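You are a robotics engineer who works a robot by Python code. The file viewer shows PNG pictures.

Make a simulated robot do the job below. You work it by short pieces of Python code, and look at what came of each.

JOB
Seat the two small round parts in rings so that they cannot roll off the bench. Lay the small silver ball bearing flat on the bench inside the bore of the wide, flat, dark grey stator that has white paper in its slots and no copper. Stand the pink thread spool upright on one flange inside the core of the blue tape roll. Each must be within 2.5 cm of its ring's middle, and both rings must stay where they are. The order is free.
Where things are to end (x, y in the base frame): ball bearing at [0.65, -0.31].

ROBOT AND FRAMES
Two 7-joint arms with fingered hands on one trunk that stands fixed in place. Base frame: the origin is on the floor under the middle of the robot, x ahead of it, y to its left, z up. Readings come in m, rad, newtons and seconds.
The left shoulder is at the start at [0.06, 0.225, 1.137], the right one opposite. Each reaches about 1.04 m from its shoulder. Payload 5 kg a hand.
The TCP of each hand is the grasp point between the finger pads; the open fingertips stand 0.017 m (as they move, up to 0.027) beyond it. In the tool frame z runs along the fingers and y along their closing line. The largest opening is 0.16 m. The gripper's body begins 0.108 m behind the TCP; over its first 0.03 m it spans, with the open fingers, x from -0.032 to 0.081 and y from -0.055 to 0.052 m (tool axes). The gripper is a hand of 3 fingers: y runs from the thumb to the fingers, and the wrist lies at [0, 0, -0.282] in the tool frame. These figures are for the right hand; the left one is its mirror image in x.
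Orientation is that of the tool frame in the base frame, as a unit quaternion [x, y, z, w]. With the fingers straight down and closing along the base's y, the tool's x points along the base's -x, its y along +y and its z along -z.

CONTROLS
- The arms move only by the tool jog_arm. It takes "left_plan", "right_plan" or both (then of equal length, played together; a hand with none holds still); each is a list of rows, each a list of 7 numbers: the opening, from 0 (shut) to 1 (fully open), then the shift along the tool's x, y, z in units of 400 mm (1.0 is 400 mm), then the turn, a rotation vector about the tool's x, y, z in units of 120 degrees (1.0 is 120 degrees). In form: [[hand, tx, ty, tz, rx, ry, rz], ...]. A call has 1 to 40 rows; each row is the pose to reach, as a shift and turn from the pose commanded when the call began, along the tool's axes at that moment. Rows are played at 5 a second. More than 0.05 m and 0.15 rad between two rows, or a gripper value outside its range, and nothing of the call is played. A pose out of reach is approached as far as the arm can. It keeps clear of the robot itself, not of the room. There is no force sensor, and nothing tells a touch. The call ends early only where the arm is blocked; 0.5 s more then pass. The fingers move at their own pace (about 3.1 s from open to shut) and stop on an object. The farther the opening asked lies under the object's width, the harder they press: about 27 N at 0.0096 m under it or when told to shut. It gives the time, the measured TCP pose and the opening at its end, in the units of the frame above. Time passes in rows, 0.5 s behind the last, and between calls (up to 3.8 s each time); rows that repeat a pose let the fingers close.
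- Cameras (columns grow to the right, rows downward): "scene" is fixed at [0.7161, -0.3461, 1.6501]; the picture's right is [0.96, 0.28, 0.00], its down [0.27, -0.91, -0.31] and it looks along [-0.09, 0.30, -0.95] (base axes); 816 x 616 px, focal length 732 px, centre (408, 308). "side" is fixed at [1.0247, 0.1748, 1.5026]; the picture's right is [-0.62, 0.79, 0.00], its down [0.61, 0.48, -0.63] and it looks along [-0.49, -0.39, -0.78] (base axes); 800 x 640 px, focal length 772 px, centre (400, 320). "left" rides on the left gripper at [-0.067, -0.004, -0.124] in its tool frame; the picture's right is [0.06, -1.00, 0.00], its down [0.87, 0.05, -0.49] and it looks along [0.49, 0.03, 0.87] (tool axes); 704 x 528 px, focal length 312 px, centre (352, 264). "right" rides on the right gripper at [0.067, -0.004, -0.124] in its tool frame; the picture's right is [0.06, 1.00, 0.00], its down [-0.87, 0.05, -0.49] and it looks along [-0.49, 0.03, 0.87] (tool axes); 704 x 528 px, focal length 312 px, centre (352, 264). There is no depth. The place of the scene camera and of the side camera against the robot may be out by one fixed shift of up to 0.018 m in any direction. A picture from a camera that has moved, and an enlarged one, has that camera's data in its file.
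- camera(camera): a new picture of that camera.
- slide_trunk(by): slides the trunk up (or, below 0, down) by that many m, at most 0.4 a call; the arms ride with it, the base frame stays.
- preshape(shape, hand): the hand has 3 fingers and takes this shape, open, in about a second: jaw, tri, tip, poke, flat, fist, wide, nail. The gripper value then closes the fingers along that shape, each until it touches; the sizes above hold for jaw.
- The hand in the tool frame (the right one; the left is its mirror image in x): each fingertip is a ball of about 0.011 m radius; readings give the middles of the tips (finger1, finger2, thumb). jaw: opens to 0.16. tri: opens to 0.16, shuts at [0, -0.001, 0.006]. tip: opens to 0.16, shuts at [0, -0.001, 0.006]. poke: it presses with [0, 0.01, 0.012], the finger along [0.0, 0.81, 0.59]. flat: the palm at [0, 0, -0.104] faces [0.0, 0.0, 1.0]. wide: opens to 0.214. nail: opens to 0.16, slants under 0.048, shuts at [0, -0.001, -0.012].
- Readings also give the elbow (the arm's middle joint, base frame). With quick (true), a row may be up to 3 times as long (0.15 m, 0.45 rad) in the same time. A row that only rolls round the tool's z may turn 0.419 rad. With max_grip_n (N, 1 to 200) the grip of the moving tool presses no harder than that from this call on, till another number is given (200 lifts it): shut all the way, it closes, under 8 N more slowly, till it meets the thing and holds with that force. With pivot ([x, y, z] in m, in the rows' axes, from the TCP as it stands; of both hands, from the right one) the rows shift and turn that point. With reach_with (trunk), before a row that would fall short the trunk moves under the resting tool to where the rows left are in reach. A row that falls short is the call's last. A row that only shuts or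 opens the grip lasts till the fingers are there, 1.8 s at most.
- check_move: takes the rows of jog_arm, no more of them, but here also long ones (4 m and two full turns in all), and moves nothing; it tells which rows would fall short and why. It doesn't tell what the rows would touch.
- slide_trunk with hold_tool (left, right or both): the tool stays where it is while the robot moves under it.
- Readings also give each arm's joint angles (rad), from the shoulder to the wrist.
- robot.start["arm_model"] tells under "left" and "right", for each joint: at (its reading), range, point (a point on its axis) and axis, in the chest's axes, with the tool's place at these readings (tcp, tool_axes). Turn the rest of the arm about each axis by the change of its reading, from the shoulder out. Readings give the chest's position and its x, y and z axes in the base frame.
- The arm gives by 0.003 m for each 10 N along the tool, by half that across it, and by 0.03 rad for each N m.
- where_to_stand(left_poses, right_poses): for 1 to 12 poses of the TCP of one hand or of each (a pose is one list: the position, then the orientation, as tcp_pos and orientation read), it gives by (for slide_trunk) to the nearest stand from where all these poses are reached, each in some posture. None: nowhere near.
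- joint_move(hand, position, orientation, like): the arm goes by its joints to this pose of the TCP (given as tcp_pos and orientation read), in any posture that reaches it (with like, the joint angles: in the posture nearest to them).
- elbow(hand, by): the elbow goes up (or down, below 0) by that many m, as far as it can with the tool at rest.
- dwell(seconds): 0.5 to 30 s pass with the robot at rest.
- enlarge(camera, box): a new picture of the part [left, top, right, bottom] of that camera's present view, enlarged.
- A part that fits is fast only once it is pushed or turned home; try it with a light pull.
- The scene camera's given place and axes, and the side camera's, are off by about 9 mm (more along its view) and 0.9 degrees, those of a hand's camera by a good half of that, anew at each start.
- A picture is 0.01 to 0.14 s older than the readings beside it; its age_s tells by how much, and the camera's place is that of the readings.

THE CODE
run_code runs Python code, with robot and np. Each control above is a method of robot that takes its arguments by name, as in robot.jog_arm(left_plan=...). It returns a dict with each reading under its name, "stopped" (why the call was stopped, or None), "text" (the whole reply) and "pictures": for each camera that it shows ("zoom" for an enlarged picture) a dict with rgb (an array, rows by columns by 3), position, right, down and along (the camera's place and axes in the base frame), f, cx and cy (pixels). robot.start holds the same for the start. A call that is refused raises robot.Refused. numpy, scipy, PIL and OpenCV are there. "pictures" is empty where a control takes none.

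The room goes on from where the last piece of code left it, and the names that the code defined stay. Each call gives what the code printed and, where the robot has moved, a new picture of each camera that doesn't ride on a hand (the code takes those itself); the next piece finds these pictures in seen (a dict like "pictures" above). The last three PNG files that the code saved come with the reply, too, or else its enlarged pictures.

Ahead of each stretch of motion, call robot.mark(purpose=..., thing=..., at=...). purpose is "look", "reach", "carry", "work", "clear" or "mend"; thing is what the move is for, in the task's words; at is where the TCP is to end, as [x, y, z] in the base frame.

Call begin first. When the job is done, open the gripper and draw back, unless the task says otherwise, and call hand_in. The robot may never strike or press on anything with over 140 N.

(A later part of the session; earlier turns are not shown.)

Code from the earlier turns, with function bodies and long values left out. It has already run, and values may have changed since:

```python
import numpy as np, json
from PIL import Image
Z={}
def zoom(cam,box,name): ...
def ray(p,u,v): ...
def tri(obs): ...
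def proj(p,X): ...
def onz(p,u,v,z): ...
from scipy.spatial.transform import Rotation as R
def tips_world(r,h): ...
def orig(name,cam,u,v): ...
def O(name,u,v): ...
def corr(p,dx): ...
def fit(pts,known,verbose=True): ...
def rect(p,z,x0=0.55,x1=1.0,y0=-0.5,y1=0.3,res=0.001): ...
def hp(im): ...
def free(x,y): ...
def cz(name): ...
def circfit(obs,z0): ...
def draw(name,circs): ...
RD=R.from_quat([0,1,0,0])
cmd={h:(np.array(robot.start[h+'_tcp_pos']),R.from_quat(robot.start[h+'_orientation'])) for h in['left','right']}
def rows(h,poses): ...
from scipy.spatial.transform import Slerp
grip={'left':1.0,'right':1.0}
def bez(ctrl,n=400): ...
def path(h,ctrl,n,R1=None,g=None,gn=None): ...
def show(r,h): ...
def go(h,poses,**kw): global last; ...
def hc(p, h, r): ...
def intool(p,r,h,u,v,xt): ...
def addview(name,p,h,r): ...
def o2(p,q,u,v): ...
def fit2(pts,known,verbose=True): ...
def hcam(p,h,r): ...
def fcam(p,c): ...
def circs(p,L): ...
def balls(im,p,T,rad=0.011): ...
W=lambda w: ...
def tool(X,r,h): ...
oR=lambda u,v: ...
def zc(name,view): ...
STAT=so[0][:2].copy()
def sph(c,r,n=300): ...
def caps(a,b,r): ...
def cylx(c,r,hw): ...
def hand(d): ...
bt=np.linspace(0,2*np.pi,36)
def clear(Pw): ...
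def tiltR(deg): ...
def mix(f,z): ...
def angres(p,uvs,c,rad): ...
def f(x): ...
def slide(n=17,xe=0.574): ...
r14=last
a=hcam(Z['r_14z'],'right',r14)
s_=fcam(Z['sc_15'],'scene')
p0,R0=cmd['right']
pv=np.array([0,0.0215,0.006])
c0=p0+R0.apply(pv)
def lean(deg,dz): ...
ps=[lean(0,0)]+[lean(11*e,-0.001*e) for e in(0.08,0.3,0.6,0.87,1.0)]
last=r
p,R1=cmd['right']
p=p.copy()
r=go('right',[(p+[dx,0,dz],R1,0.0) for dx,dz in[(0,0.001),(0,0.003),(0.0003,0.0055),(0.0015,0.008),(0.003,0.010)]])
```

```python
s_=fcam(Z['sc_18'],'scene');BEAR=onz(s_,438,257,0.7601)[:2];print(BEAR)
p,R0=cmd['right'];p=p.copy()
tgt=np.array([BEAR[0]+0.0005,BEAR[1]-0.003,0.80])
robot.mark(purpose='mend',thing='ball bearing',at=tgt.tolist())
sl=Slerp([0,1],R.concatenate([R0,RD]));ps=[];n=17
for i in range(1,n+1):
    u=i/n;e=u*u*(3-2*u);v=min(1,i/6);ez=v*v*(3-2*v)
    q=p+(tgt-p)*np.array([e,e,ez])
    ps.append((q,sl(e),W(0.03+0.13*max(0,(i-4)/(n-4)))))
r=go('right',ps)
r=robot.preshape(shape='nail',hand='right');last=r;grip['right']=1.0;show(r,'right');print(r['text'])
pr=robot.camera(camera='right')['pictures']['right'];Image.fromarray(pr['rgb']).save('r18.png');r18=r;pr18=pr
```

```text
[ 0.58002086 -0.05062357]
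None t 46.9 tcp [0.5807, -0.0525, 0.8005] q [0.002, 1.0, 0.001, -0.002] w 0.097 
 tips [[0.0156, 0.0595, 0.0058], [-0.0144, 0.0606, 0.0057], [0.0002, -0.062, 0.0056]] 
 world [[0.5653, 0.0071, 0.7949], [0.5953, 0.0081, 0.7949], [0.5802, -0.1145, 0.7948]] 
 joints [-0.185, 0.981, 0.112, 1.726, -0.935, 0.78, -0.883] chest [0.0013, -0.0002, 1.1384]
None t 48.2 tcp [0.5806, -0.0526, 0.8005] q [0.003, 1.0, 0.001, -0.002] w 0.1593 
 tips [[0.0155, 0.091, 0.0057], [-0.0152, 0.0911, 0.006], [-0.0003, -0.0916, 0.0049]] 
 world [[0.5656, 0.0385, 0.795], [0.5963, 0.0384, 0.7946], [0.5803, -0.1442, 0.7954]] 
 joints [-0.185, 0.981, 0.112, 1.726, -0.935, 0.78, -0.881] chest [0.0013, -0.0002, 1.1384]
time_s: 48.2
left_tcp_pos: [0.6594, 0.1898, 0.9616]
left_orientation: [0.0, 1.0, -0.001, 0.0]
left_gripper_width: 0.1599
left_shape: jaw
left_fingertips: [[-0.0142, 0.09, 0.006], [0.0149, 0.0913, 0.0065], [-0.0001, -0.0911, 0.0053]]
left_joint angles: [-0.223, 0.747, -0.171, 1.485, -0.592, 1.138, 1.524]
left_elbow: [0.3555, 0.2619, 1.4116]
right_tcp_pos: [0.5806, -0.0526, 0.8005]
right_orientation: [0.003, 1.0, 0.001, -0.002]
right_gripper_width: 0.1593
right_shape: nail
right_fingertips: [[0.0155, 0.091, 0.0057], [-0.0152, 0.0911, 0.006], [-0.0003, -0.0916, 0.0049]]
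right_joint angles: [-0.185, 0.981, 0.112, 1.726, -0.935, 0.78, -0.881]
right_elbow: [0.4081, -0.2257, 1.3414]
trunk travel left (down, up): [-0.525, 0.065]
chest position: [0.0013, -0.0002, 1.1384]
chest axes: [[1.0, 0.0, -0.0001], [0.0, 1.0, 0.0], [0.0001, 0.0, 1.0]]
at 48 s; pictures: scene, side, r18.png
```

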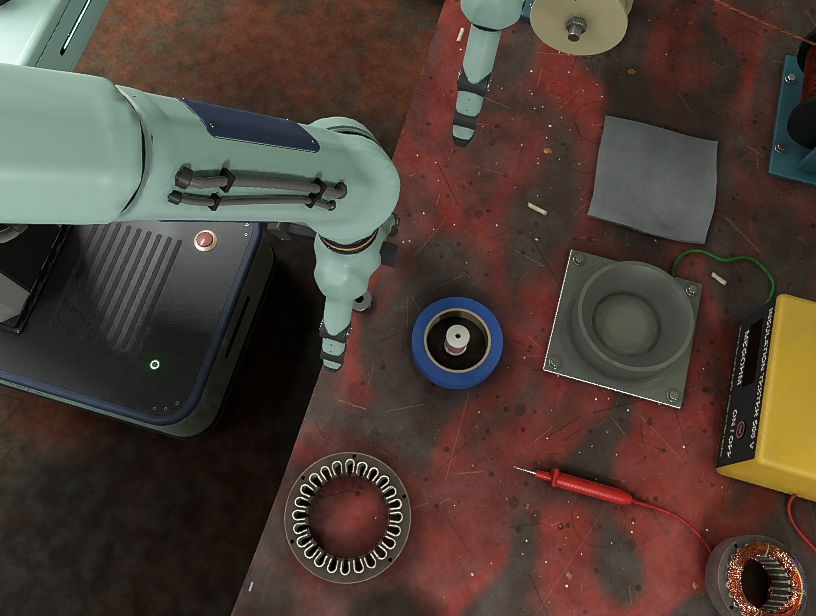

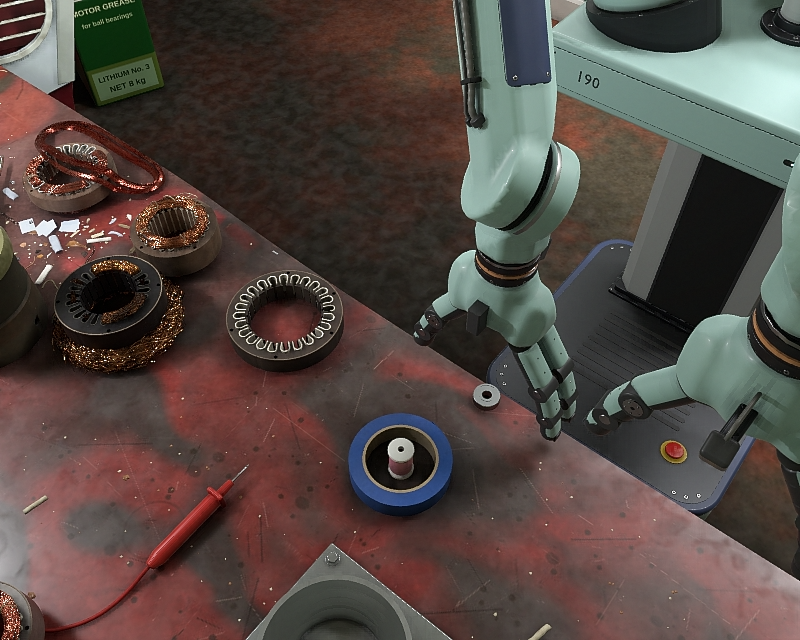

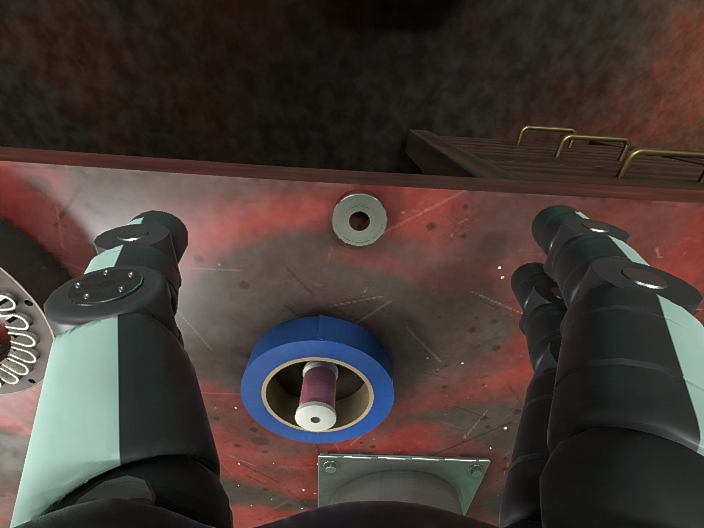

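```python
p=cmd['right'][0].copy();t=np.array([p[0],p[1],0.788])
robot.mark(purpose='reach',thing='ball bearing',at=[p[0],p[1],0.752])
r=go('right',path('right',[t],13,g=W(0.042),gn=11));r19=last
pr19=robot.camera(camera='right')['pictures']['right']
zoom('right',[210,130,510,355],'r_19z');zoom('side',[410,300,570,428],'sd_19');zoom('scene',[300,250,410,360],'sc_19')
```

```text
None t 53.7 tcp [0.5804, -0.053, 0.7866] q [0.003, 1.0, 0.001, -0.002] w 0.0412 
 tips [[0.0152, 0.0313, -0.0127], [-0.0155, 0.0313, -0.0124], [-0.0001, -0.0339, -0.0126]] 
 world [[0.5654, -0.0216, 0.7994], [0.5961, -0.0218, 0.799], [0.5803, -0.0869, 0.7991]] 
 joints [-0.183, 1.005, 0.103, 1.719, -0.941, 0.757, -0.869] chest [0.0013, -0.0002, 1.1384]
r_19z {'position': array([ 0.514 , -0.0568,  0.9119]), 'right': array([-0.0561,  0.9985,  0.0015]), 'down': array([0.8715, 0.0482, 0.4882]), 'along': array([ 0.4873,  0.0287, -0.8728]), 'f': 733.4, 'cx': 333.2, 'cy': 314.5, 'age_s': 0.033, 'rgb': (528, 704, 3)}
sd_19 {'position': array([1.0247, 0.1748, 1.5026]), 'right': array([-0.6187,  0.7856,  0.    ]), 'down': array([ 0.6118,  0.4818, -0.6273]), 'along': array([-0.4929, -0.3881, -0.7788]), 'f': 3859.2, 'cx': -50.0, 'cy': 100.0, 'age_s': 0.1, 'rgb': (640, 800, 3)}
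sc_19 {'position': array([ 0.7161, -0.3461,  1.6501]), 'right': array([0.9599, 0.2804, 0.    ]), 'down': array([ 0.2661, -0.911 , -0.3149]), 'along': array([-0.0883,  0.3023, -0.9491]), 'f': 4100.3, 'cx': 704.8, 'cy': 324.8, 'age_s': 0.111, 'rgb': (616, 816, 3)}
at 54 s; pictures: scene, side, r_19z.png, sd_19.png, sc_19.png
```

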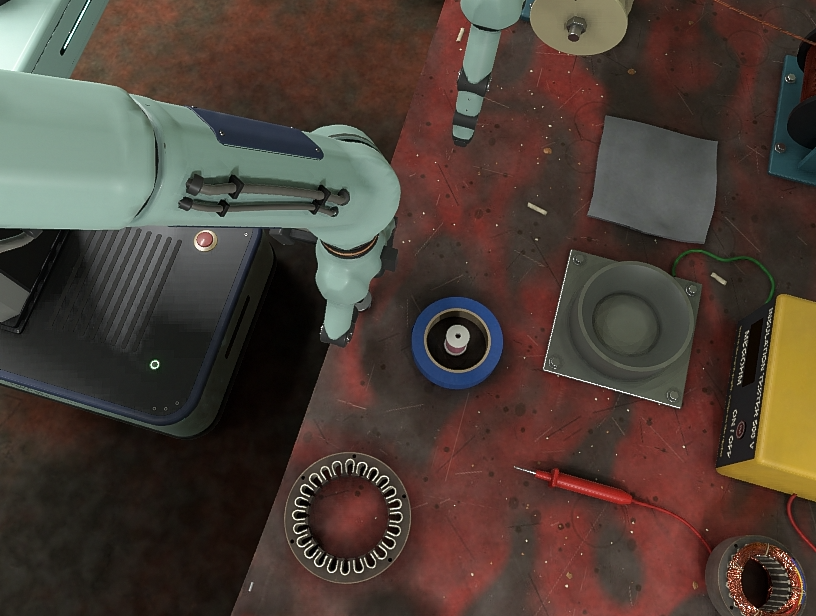

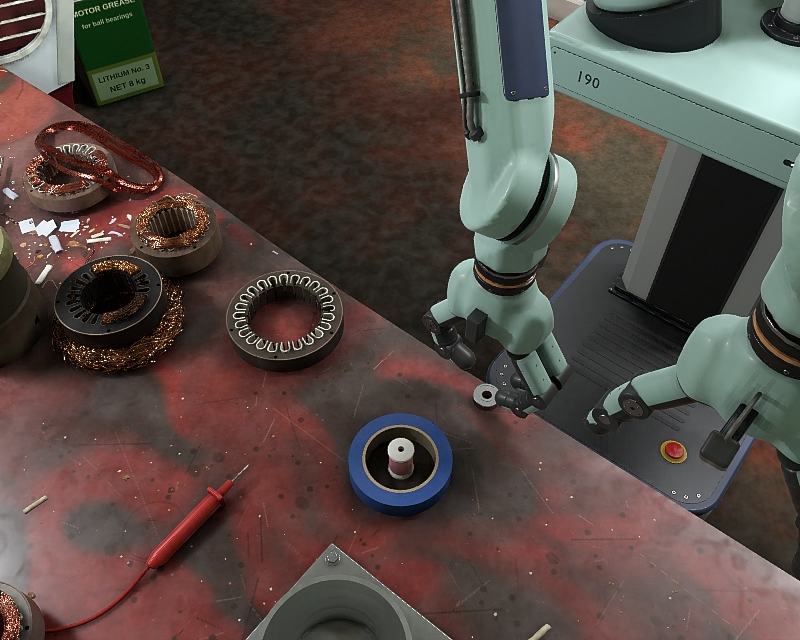

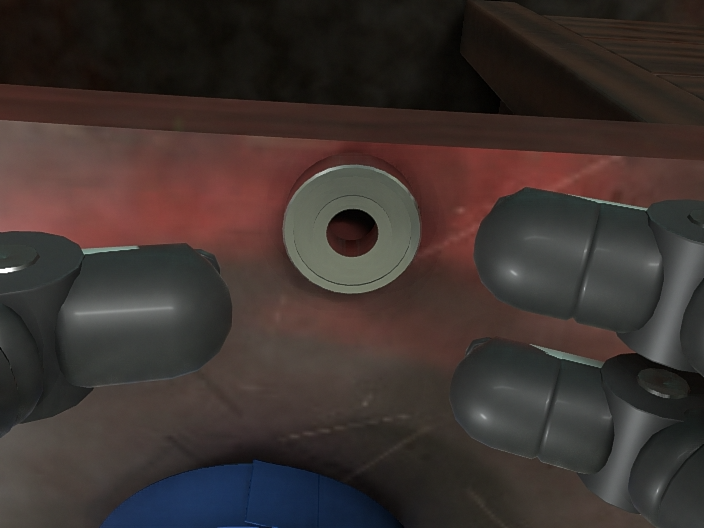

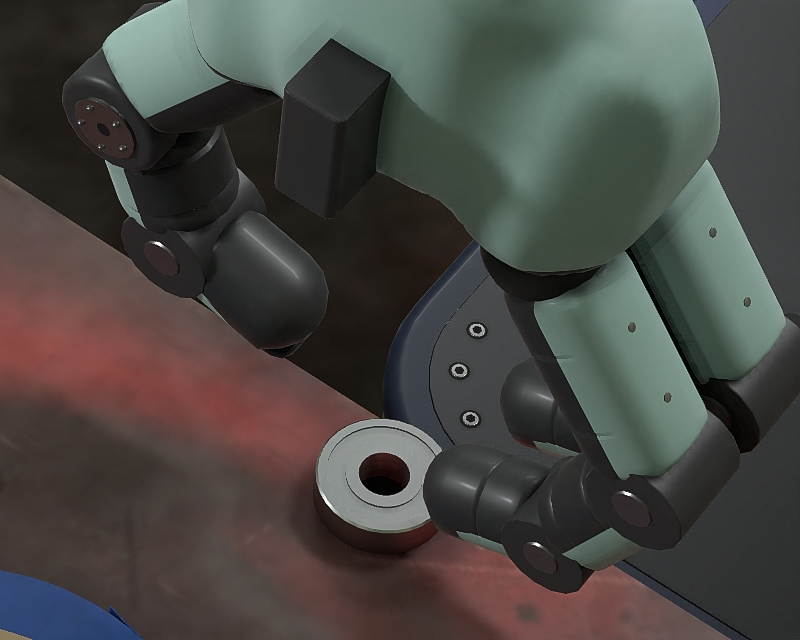

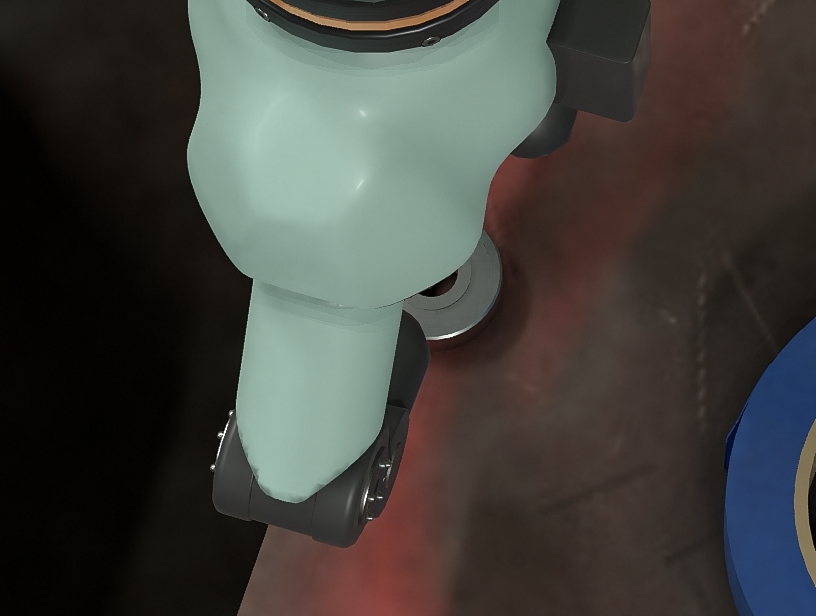

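```python
a=hcam(Z['r_19z'],'right',r19);b=fcam(Z['sd_19'],'side')
print('th dist',intool(b,r19,'right',161,257,-0.0158),'f2 dist',intool(b,r19,'right',540,555,-0.0266),intool(a,r19,'right',663,381,-0.003))
print('bearing',onz(a,352,233,0.7601),onz(b,384,474,0.7601))
p=cmd['right'][0].copy();t=np.array([p[0],p[1],0.7545])
r=go('right',path('right',[t],7));r20=last
zoom('right',[230,150,490,345],'r_20z');zoom('side',[425,330,555,434],'sd_20')
```

```text
th dist [-0.0158 -0.0536 -0.0273] f2 dist [-0.0266  0.0558 -0.0246] [-0.003   0.0545 -0.0242]
bearing [ 0.58057179 -0.05087575  0.7601    ] [ 0.58062319 -0.05070129  0.7601    ]
None t 55.5 tcp [0.58, -0.0527, 0.7539] q [0.003, 1.0, 0.001, -0.002] w 0.0412 
 tips [[0.0152, 0.0313, -0.0127], [-0.0155, 0.0313, -0.0124], [-0.0001, -0.0339, -0.0126]] 
 world [[0.565, -0.0213, 0.7667], [0.5957, -0.0215, 0.7663], [0.5799, -0.0866, 0.7664]] 
 joints [-0.18, 1.068, 0.079, 1.702, -0.953, 0.7, -0.831] chest [0.0013, -0.0001, 1.1384]
r_20z {'position': array([ 0.5148, -0.0575,  0.8786]), 'right': array([-5.850e-02,  9.983e-01,  6.000e-04]), 'down': array([0.8709, 0.0508, 0.4888]), 'along': array([ 0.488 ,  0.0291, -0.8724]), 'f': 846.2, 'cx': 330.3, 'cy': 308.7, 'age_s': 0.017, 'rgb': (528, 704, 3)}
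sd_20 {'position': array([1.0247, 0.1748, 1.5026]), 'right': array([-0.6187,  0.7856,  0.    ]), 'down': array([ 0.6118,  0.4818, -0.6273]), 'along': array([-0.4929, -0.3881, -0.7788]), 'f': 4749.7, 'cx': -153.8, 'cy': -61.5, 'age_s': 0.085, 'rgb': (640, 800, 3)}
at 56 s; pictures: scene, side, r_20z.png, sd_20.png
```

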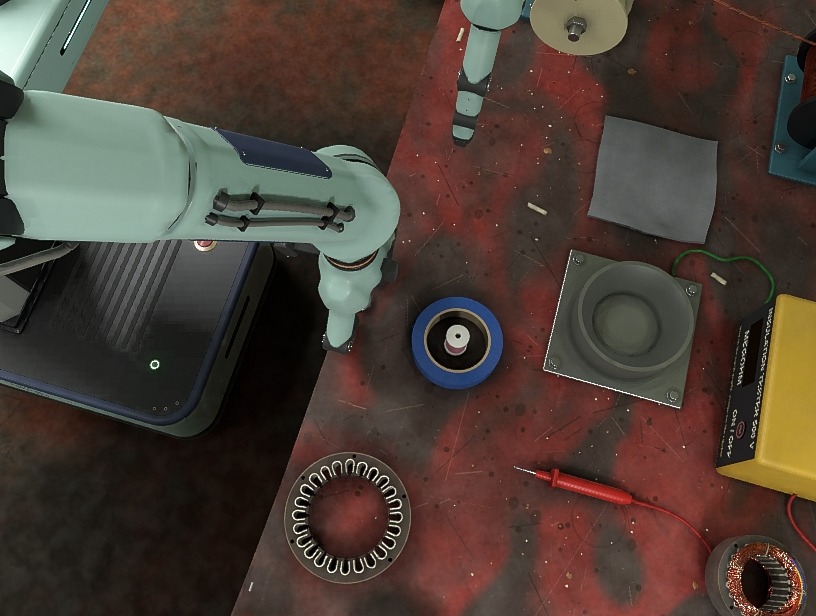

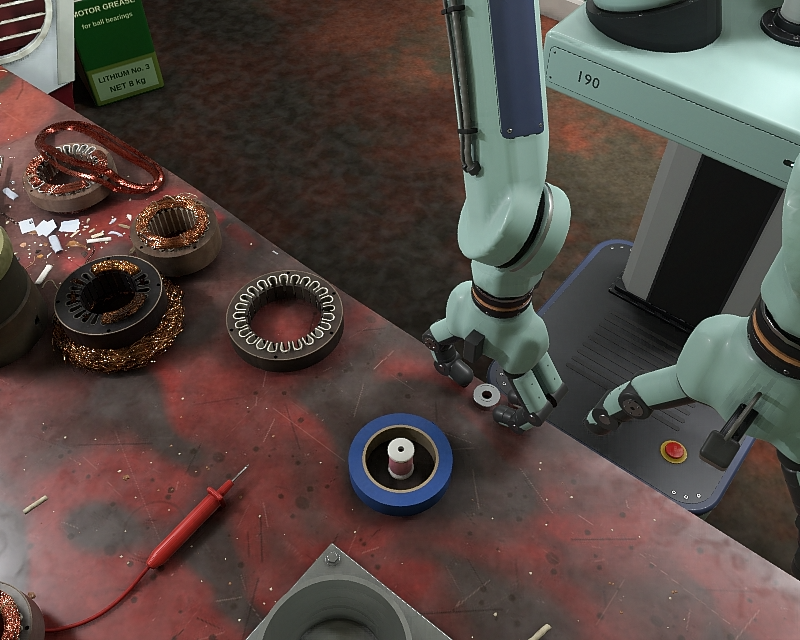

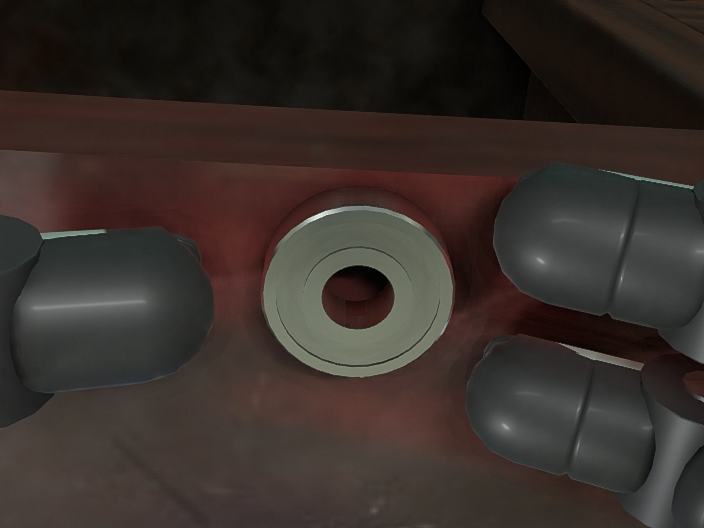

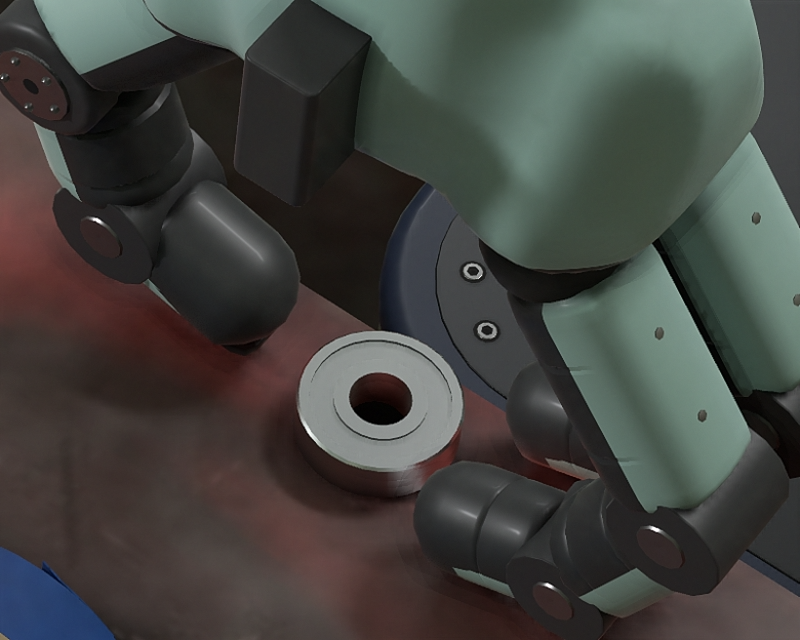

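```python
p=cmd['right'][0].copy();g_=grip['right']
r=go('right',[(p+[0,0,-dz],RD,g_) for dz in(0.002,0.004,0.0052)]);r21=last
r=robot.jog_arm(right_plan=[[0,0,0,0,0,0,0]]*3,max_grip_n=5);last=r;r22=r;grip['right']=0.0;show(r,'right')
zoom('right',[230,150,490,345],'r_22z');zoom('side',[425,330,555,434],'sd_22')
```

```text
None t 56.3 tcp [0.5804, -0.0529, 0.7487] q [0.003, 1.0, 0.001, -0.002] w 0.0412 
 tips [[0.0152, 0.0313, -0.0127], [-0.0155, 0.0313, -0.0124], [-0.0001, -0.0339, -0.0126]] 
 world [[0.5654, -0.0215, 0.7615], [0.5961, -0.0217, 0.7611], [0.5803, -0.0868, 0.7612]] 
 joints [-0.18, 1.077, 0.075, 1.698, -0.955, 0.693, -0.826] chest [0.0013, -0.0002, 1.1384]
None t 58.1 tcp [0.5804, -0.0529, 0.7485] q [0.003, 1.0, 0.001, -0.002] w 0.0224 
 tips [[0.0151, 0.0198, -0.0124], [-0.0146, 0.0215, -0.0118], [0.0006, -0.0246, -0.0138]] 
 world [[0.5655, -0.033, 0.761], [0.5952, -0.0315, 0.7603], [0.5797, -0.0775, 0.7623]] 
 joints [-0.18, 1.077, 0.075, 1.698, -0.956, 0.693, -0.826] chest [0.0013, -0.0002, 1.1384]
r_22z {'position': array([ 0.5132, -0.056 ,  0.8733]), 'right': array([-0.0557,  0.9985,  0.0015]), 'down': array([0.8718, 0.0479, 0.4875]), 'along': array([ 0.4866,  0.0285, -0.8731]), 'f': 846.2, 'cx': 330.3, 'cy': 308.7, 'age_s': 0.024, 'rgb': (528, 704, 3)}
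sd_22 {'position': array([1.0247, 0.1748, 1.5026]), 'right': array([-0.6187,  0.7856,  0.    ]), 'down': array([ 0.6118,  0.4818, -0.6273]), 'along': array([-0.4929, -0.3881, -0.7788]), 'f': 4749.7, 'cx': -153.8, 'cy': -61.5, 'age_s': 0.091, 'rgb': (640, 800, 3)}
at 58 s; pictures: scene, side, r_22z.png, sd_22.png
```

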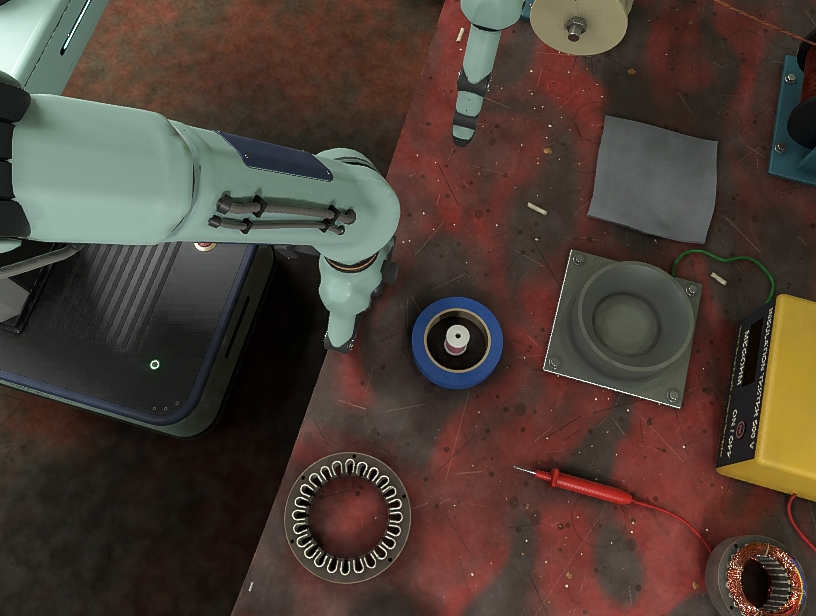

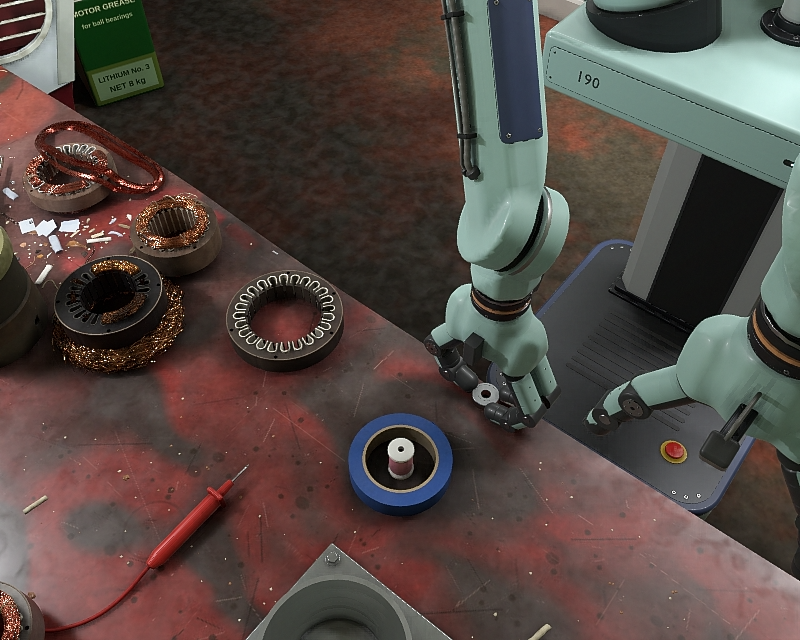

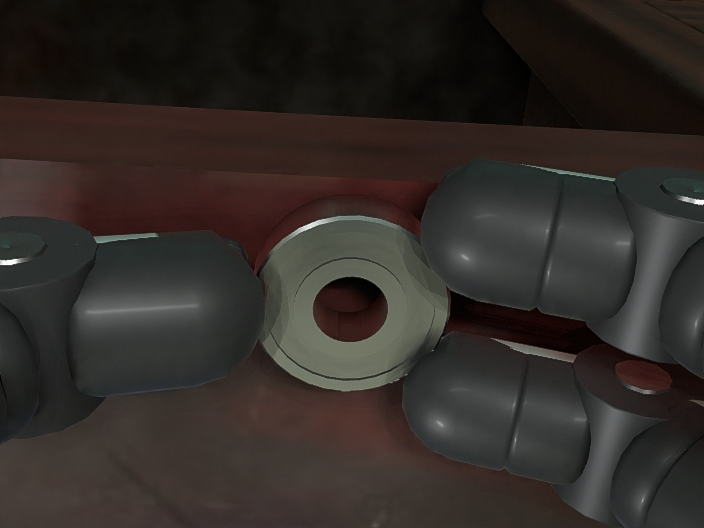

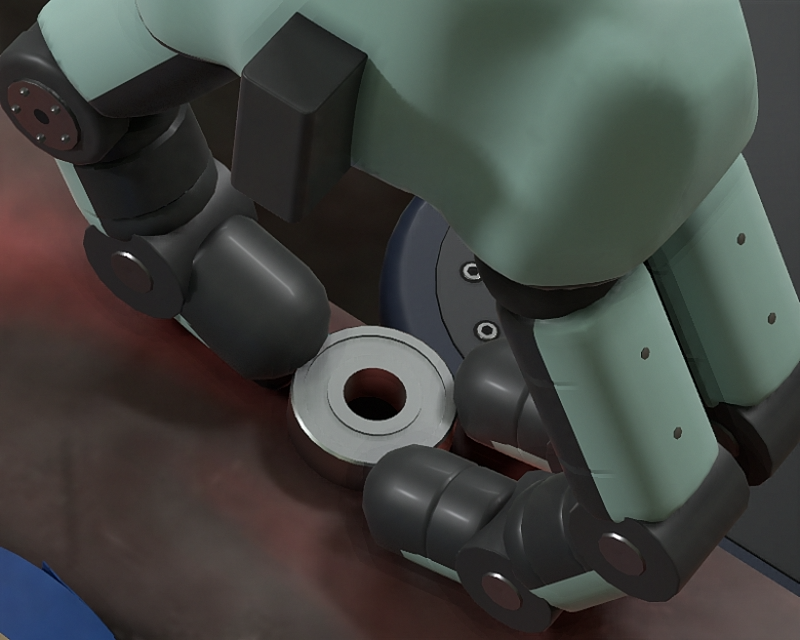

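```python
p=cmd['right'][0].copy()
r=go('right',[(p+[0,0,-dz],RD,0.0) for dz in(0.0013,0.0025)]);r23=last
zoom('right',[230,150,490,345],'r_23z');zoom('side',[425,330,555,434],'sd_23')
```

```text
None t 58.7 tcp [0.5794, -0.053, 0.7494] q [0.003, 1.0, 0.001, -0.002] w 0.0223 
 tips [[0.0151, 0.0198, -0.0124], [-0.0157, 0.02, -0.0117], [0.0006, -0.0246, -0.0138]] 
 world [[0.5645, -0.0331, 0.7619], [0.5953, -0.0331, 0.7611], [0.5787, -0.0776, 0.7632]] 
 joints [-0.18, 1.079, 0.075, 1.696, -0.956, 0.691, -0.826] chest [0.001, -0.0002, 1.1385]
r_23z {'position': array([ 0.5137, -0.0559,  0.8722]), 'right': array([-0.0588,  0.9983,  0.0024]), 'down': array([0.8709, 0.0501, 0.4887]), 'along': array([ 0.4878,  0.0309, -0.8724]), 'f': 846.2, 'cx': 330.3, 'cy': 308.7, 'age_s': 0.042, 'rgb': (528, 704, 3)}
sd_23 {'position': array([1.0247, 0.1748, 1.5026]), 'right': array([-0.6187,  0.7856,  0.    ]), 'down': array([ 0.6118,  0.4818, -0.6273]), 'along': array([-0.4929, -0.3881, -0.7788]), 'f': 4749.7, 'cx': -153.8, 'cy': -61.5, 'age_s': 0.109, 'rgb': (640, 800, 3)}
at 59 s; pictures: scene, side, r_23z.png, sd_23.png
```

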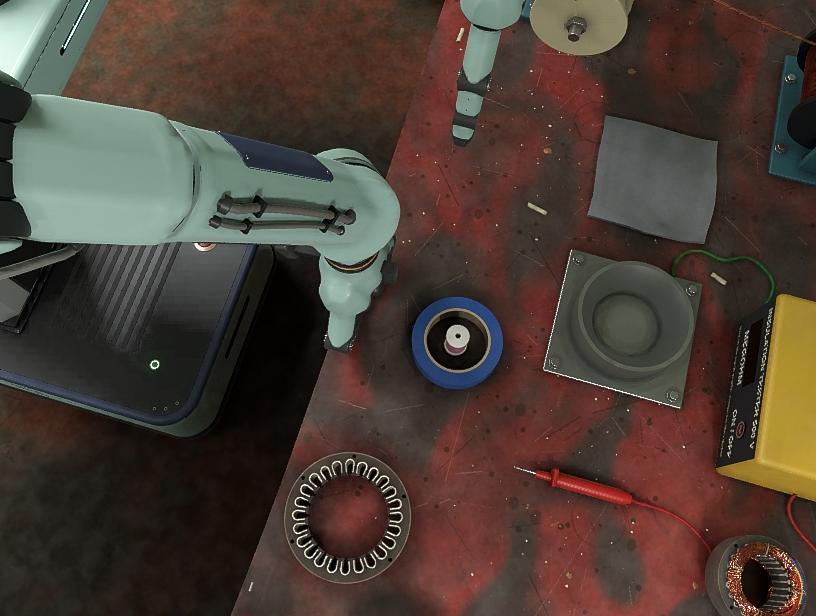

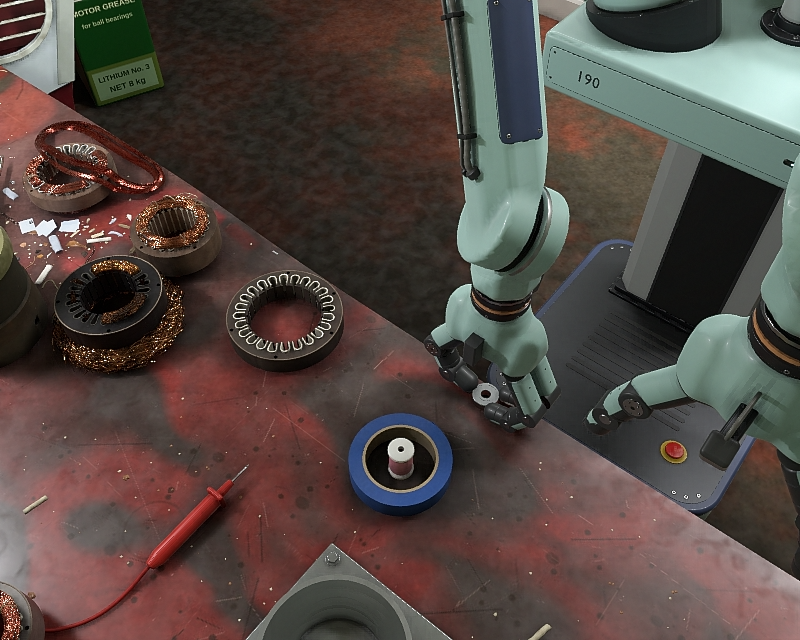

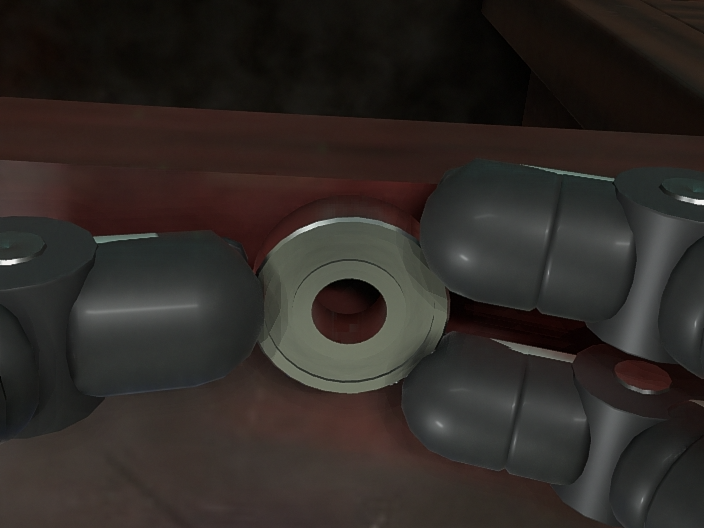

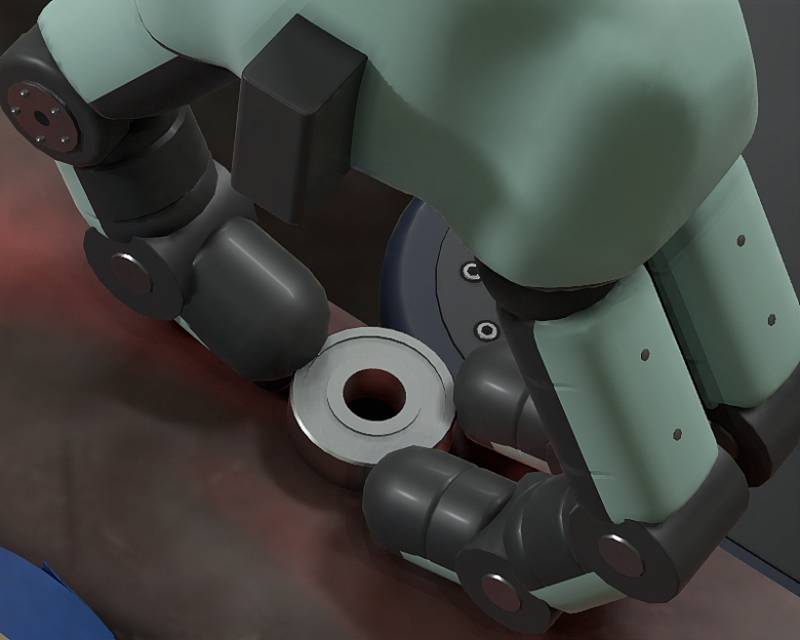

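```python
p=cmd['right'][0].copy()
robot.mark(purpose='carry',thing='ball bearing',at=[STAT[0],STAT[1],0.77])
r=go('right',[(p+[0,0,dz],RD,0.0) for dz in(0.003,0.008,0.012)]);r24=last
zoom('right',[230,150,490,345],'r_24z');zoom('side',[425,330,555,434],'sd_24')
```

```text
None t 59.5 tcp [0.5805, -0.0535, 0.7592] q [0.003, 1.0, 0.001, -0.001] w 0.0222 
 tips [[0.0151, 0.0198, -0.0124], [-0.0157, 0.02, -0.0117], [0.0006, -0.0246, -0.0138]] 
 world [[0.5655, -0.0336, 0.7717], [0.5963, -0.0336, 0.7709], [0.5798, -0.0781, 0.773]] 
 joints [-0.182, 1.058, 0.08, 1.705, -0.951, 0.707, -0.836] chest [0.0012, -0.0002, 1.1384]
r_24z {'position': array([ 0.5142, -0.0565,  0.8821]), 'right': array([-0.057 ,  0.9984,  0.0019]), 'down': array([0.8706, 0.0488, 0.4896]), 'along': array([ 0.4887,  0.0296, -0.8719]), 'f': 846.2, 'cx': 330.3, 'cy': 308.7, 'age_s': 0.028, 'rgb': (528, 704, 3)}
sd_24 {'position': array([1.0247, 0.1748, 1.5026]), 'right': array([-0.6187,  0.7856,  0.    ]), 'down': array([ 0.6118,  0.4818, -0.6273]), 'along': array([-0.4929, -0.3881, -0.7788]), 'f': 4749.7, 'cx': -153.8, 'cy': -61.5, 'age_s': 0.095, 'rgb': (640, 800, 3)}
at 60 s; pictures: scene, side, r_24z.png, sd_24.png
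```

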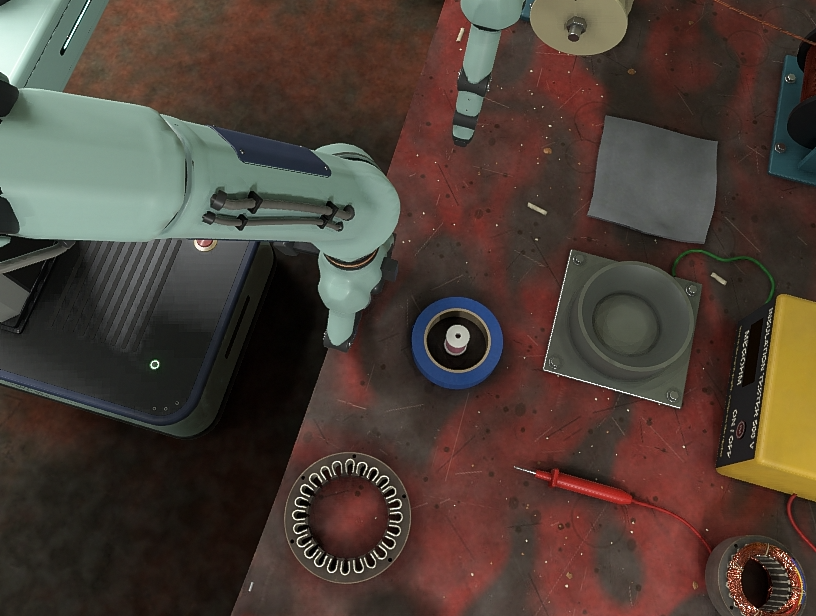

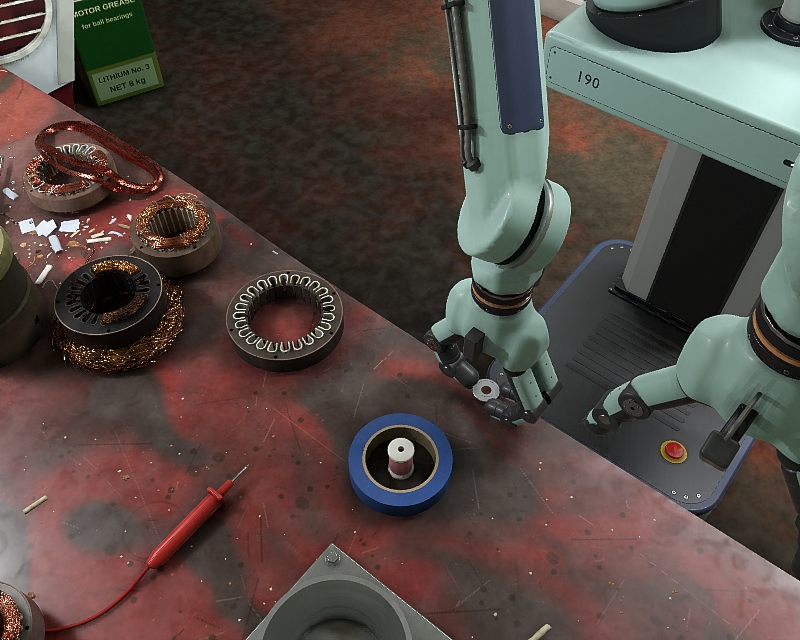

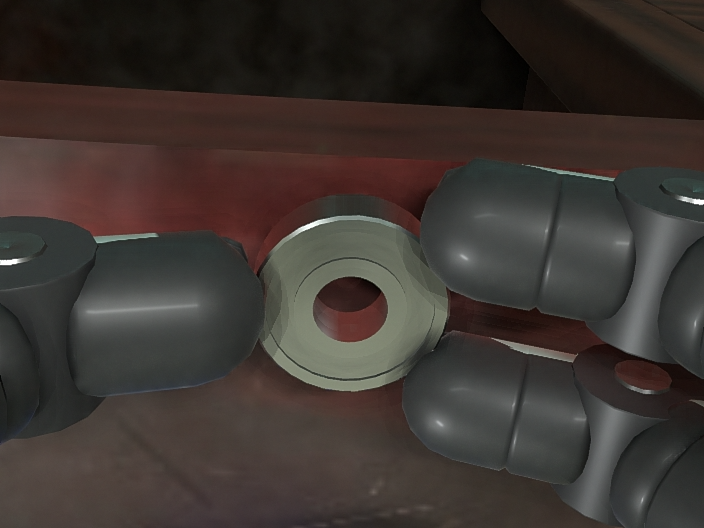

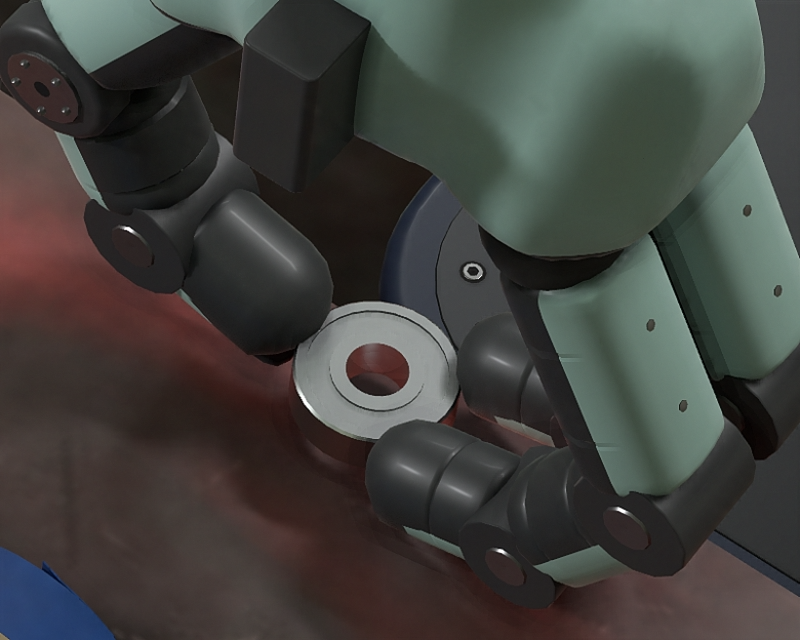

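```python
a=hcam(Z['r_24z'],'right',r24);b=fcam(Z['sd_24'],'side')
print('th dist',intool(b,r24,'right',133,246,-0.0158),intool(a,r24,'right',8,247,0.0158))
print('f dist',intool(b,r24,'right',505,566,-0.0266),intool(a,r24,'right',643,376,-0.003),intool(a,r24,'right',690,190,0.0266))
print('mid',intool(b,r24,'right',625,527,-0.028),intool(b,r24,'right',42,88,-0.018))
X,e=tri([(a,350,309),(b,377,369)]);print('bear',X,e,tool(X,r24,'right'))
def handn(d):
    jt=(0,-0.0455-0.9*d,-0.0295)
    P=[caps((0,-0.0246-d,-0.013),jt,0.012),cylx(jt,0.0125,0.0145),caps(jt,(0,-0.066,-0.060),0.013)]
    for s in(1,-1):
        j=(s*0.015,0.0455+0.9*d,-0.0235)
        P+=[caps((s*0.015,0.0205+d,-0.012),j,0.0108),cylx(j,0.011,0.0115),caps(j,(s*0.015,0.066,-0.060),0.011)]
    return np.vstack(P)
BP=np.c_[0.016*np.cos(bt),0.0015+0.016*np.sin(bt),np.full(36,-0.0012)]
for d in (0.0,0.0025):
  Hh=handn(d)
  for deg in [-15,-10,-5,0,5,10,15,20]:
    Rm=tiltR(deg);Pw=Rm.apply(Hh);Bw=Rm.apply(BP);best=None
    for dy in np.arange(-0.02,0.021,0.001):
        lo,hi=-0.005,0.05
        for _ in range(10):
            m=(lo+hi)/2
            if clear(Pw+[0,dy,m])>=0.0005: hi=m
            else: lo=m
        if best is None or hi<best[0]: best=(hi,dy)
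    z,dy=best;Bz=Bw[:,2]+z
    print(d,deg,'tcp h %.4f dy %.4f  bearing low %.4f mean %.4f  bearing y %.4f'%(z,dy,Bz.min(),Bz.mean(),Bw[:,1].mean()+dy))
```

```text
th dist [-0.0158 -0.0451 -0.0256] [ 0.0158 -0.044  -0.0267]
f dist [-0.0266  0.0465 -0.0196] [-0.003   0.0456 -0.0207] [ 0.0266  0.0446 -0.0209]
mid [-0.028   0.0676 -0.0559] [-0.018  -0.0661 -0.0594]
bear [ 0.5808278  -0.05199041  0.76907108] [0.0003, 0.0003] [-0.0003  0.0015 -0.0099]
0.0 -15 tcp h 0.0264 dy -0.0200  bearing low 0.0231 mean 0.0272  bearing y -0.0182
0.0 -10 tcp h 0.0235 dy -0.0180  bearing low 0.0217 mean 0.0244  bearing y -0.0163
0.0 -5 tcp h 0.0222 dy -0.0120  bearing low 0.0218 mean 0.0232  bearing y -0.0104
0.0 0 tcp h 0.0190 dy -0.0040  bearing low 0.0202 mean 0.0202  bearing y -0.0025
0.0 5 tcp h 0.0185 dy 0.0040  bearing low 0.0185 mean 0.0199  bearing y 0.0054
0.0 10 tcp h 0.0199 dy 0.0130  bearing low 0.0185 mean 0.0213  bearing y 0.0143
0.0 15 tcp h 0.0206 dy 0.0180  bearing low 0.0180 mean 0.0221  bearing y 0.0191
0.0 20 tcp h 0.0246 dy 0.0200  bearing low 0.0208 mean 0.0262  bearing y 0.0210
0.0025 -15 tcp h 0.0291 dy -0.0200  bearing low 0.0257 mean 0.0298  bearing y -0.0182
0.0025 -10 tcp h 0.0252 dy -0.0190  bearing low 0.0233 mean 0.0261  bearing y -0.0173
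0.0025 -5 tcp h 0.0231 dy -0.0110  bearing low 0.0228 mean 0.0242  bearing y -0.0094
0.0025 0 tcp h 0.0199 dy -0.0030  bearing low 0.0211 mean 0.0211  bearing y -0.0015
0.0025 5 tcp h 0.0197 dy 0.0040  bearing low 0.0196 mean 0.0210  bearing y 0.0054
0.0025 10 tcp h 0.0216 dy 0.0130  bearing low 0.0203 mean 0.0230  bearing y 0.0143
0.0025 15 tcp h 0.0224 dy 0.0190  bearing low 0.0199 mean 0.0240  bearing y 0.0201
0.0025 20 tcp h 0.0272 dy 0.0200  bearing low 0.0233 mean 0.0288  bearing y 0.0210
at 60 s; pictures: none, as the robot has not moved
```

```python
def handn(d):
    jt=(0,-0.045-0.9*d,-0.0262)
    P=[caps((0,-0.0246-d,-0.013),jt,0.012),cylx(jt,0.0125,0.0145),caps(jt,(0,-0.066,-0.0594),0.013)]
    for s in(1,-1):
        j=(s*0.015,0.0455+0.9*d,-0.0205)
        P+=[caps((s*0.015,0.0205+d,-0.012),j,0.0108),cylx(j,0.011,0.0115),caps(j,(s*0.015,0.0676,-0.056),0.011)]
    return np.vstack(P)
Hh=handn(0.003)
for deg in [0,3,6,9]:
    Rm=tiltR(deg);Pw=Rm.apply(Hh);Bw=Rm.apply(BP);row=[]
    for dy in np.arange(-0.012,0.013,0.003):
        lo,hi=-0.005,0.05
        for _ in range(10):
            m=(lo+hi)/2
            if clear(Pw+[0,dy,m])>=0.0005: hi=m
            else: lo=m
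        row.append((round(float(dy),3),round(hi*1000,1)))
    print(deg,row)
t=np.array([STAT[0],STAT[1]-0.002,0.792]);p=cmd['right'][0].copy()
ps=path('right',[[0.59,-0.07,0.81],[0.635,-0.27,0.825],t],17,R1=tiltR(3))
Hc=handn(0)
def cl_all(p_,R_):
    Pw=R_.apply(Hc)+p_;out=[]
    for cx,cy,rr,top in[(STAT[0],STAT[1],0.072,0.781),(0.7133,-0.073,0.056,0.775)]:
        a_=np.hypot(Pw[:,0]-cx,Pw[:,1]-cy)-rr;b_=Pw[:,2]-top
        out.append(round(float(np.where((a_>0)&(b_>0),np.hypot(a_,b_),np.maximum(a_,b_)).min()),3))
    return out
print([cl_all(p_,R_) for p_,R_,_ in ps])
robot.mark(purpose='carry',thing='ball bearing',at=[t[0],t[1],0.773])
assert min(min(cl_all(p_,R_)) for p_,R_,_ in ps)>0.007
r=go('right',ps);r25=last
pr25=robot.camera(camera='right')['pictures']['right']
zoom('right',[190,90,530,345],'r_25z');zoom('side',[200,220,380,380],'sd_25')
```

```text
0 [(-0.012, 27.6), (-0.009, 25.7), (-0.006, 23.5), (-0.003, 22.4), (-0.0, 23.5), (0.003, 24.6), (0.006, 25.6), (0.009, 26.6), (0.012, 27.7)]
3 [(-0.012, 29.5), (-0.009, 27.8), (-0.006, 26.1), (-0.003, 24.4), (-0.0, 22.4), (0.003, 22.2), (0.006, 23.5), (0.009, 24.7), (0.012, 25.9)]
6 [(-0.012, 31.3), (-0.009, 29.8), (-0.006, 28.3), (-0.003, 26.8), (-0.0, 25.3), (0.003, 23.8), (0.006, 23.0), (0.009, 22.5), (0.012, 24.1)]
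9 [(-0.012, 33.2), (-0.009, 31.8), (-0.006, 30.5), (-0.003, 29.2), (-0.0, 27.8), (0.003, 26.4), (0.006, 25.9), (0.009, 25.1), (0.012, 23.8)]
[[0.12, 0.057], [0.118, 0.054], [0.112, 0.05], [0.104, 0.047], [0.091, 0.045], [0.075, 0.045], [0.058, 0.047], [0.045, 0.052], [0.036, 0.06], [0.029, 0.071], [0.028, 0.084], [0.027, 0.097], [0.024, 0.11], [0.02, 0.121], [0.016, 0.129], [0.012, 0.133], [0.011, 0.134]]
None t 63.2 tcp [0.6467, -0.3092, 0.7914] q [0.001, 1.0, 0.025, 0.0] w 0.0222 
 tips [[0.0151, 0.0198, -0.0124], [-0.0157, 0.02, -0.0117], [0.0006, -0.0246, -0.0138]] 
 world [[0.6316, -0.29, 0.8048], [0.6624, -0.2898, 0.8041], [0.6461, -0.3345, 0.804]] 
 joints [0.312, 0.915, 0.185, 1.532, -0.901, 0.881, -1.499] chest [0.0013, -0.0003, 1.1383]
r_25z {'position': array([ 0.5816, -0.3191,  0.9148]), 'right': array([-0.0614,  0.9968,  0.0505]), 'down': array([0.8693, 0.0286, 0.4935]), 'along': array([ 0.4904,  0.0742, -0.8683]), 'f': 647.1, 'cx': 335.4, 'cy': 360.3, 'age_s': 0.037, 'rgb': (528, 704, 3)}
sd_25 {'position': array([1.0247, 0.1748, 1.5026]), 'right': array([-0.6187,  0.7856,  0.    ]), 'down': array([ 0.6118,  0.4818, -0.6273]), 'along': array([-0.4929, -0.3881, -0.7788]), 'f': 3087.3, 'cx': 840.0, 'cy': 400.0, 'age_s': 0.071, 'rgb': (640, 800, 3)}
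at 63 s; pictures: scene, side, r_25z.png, sd_25.png
```

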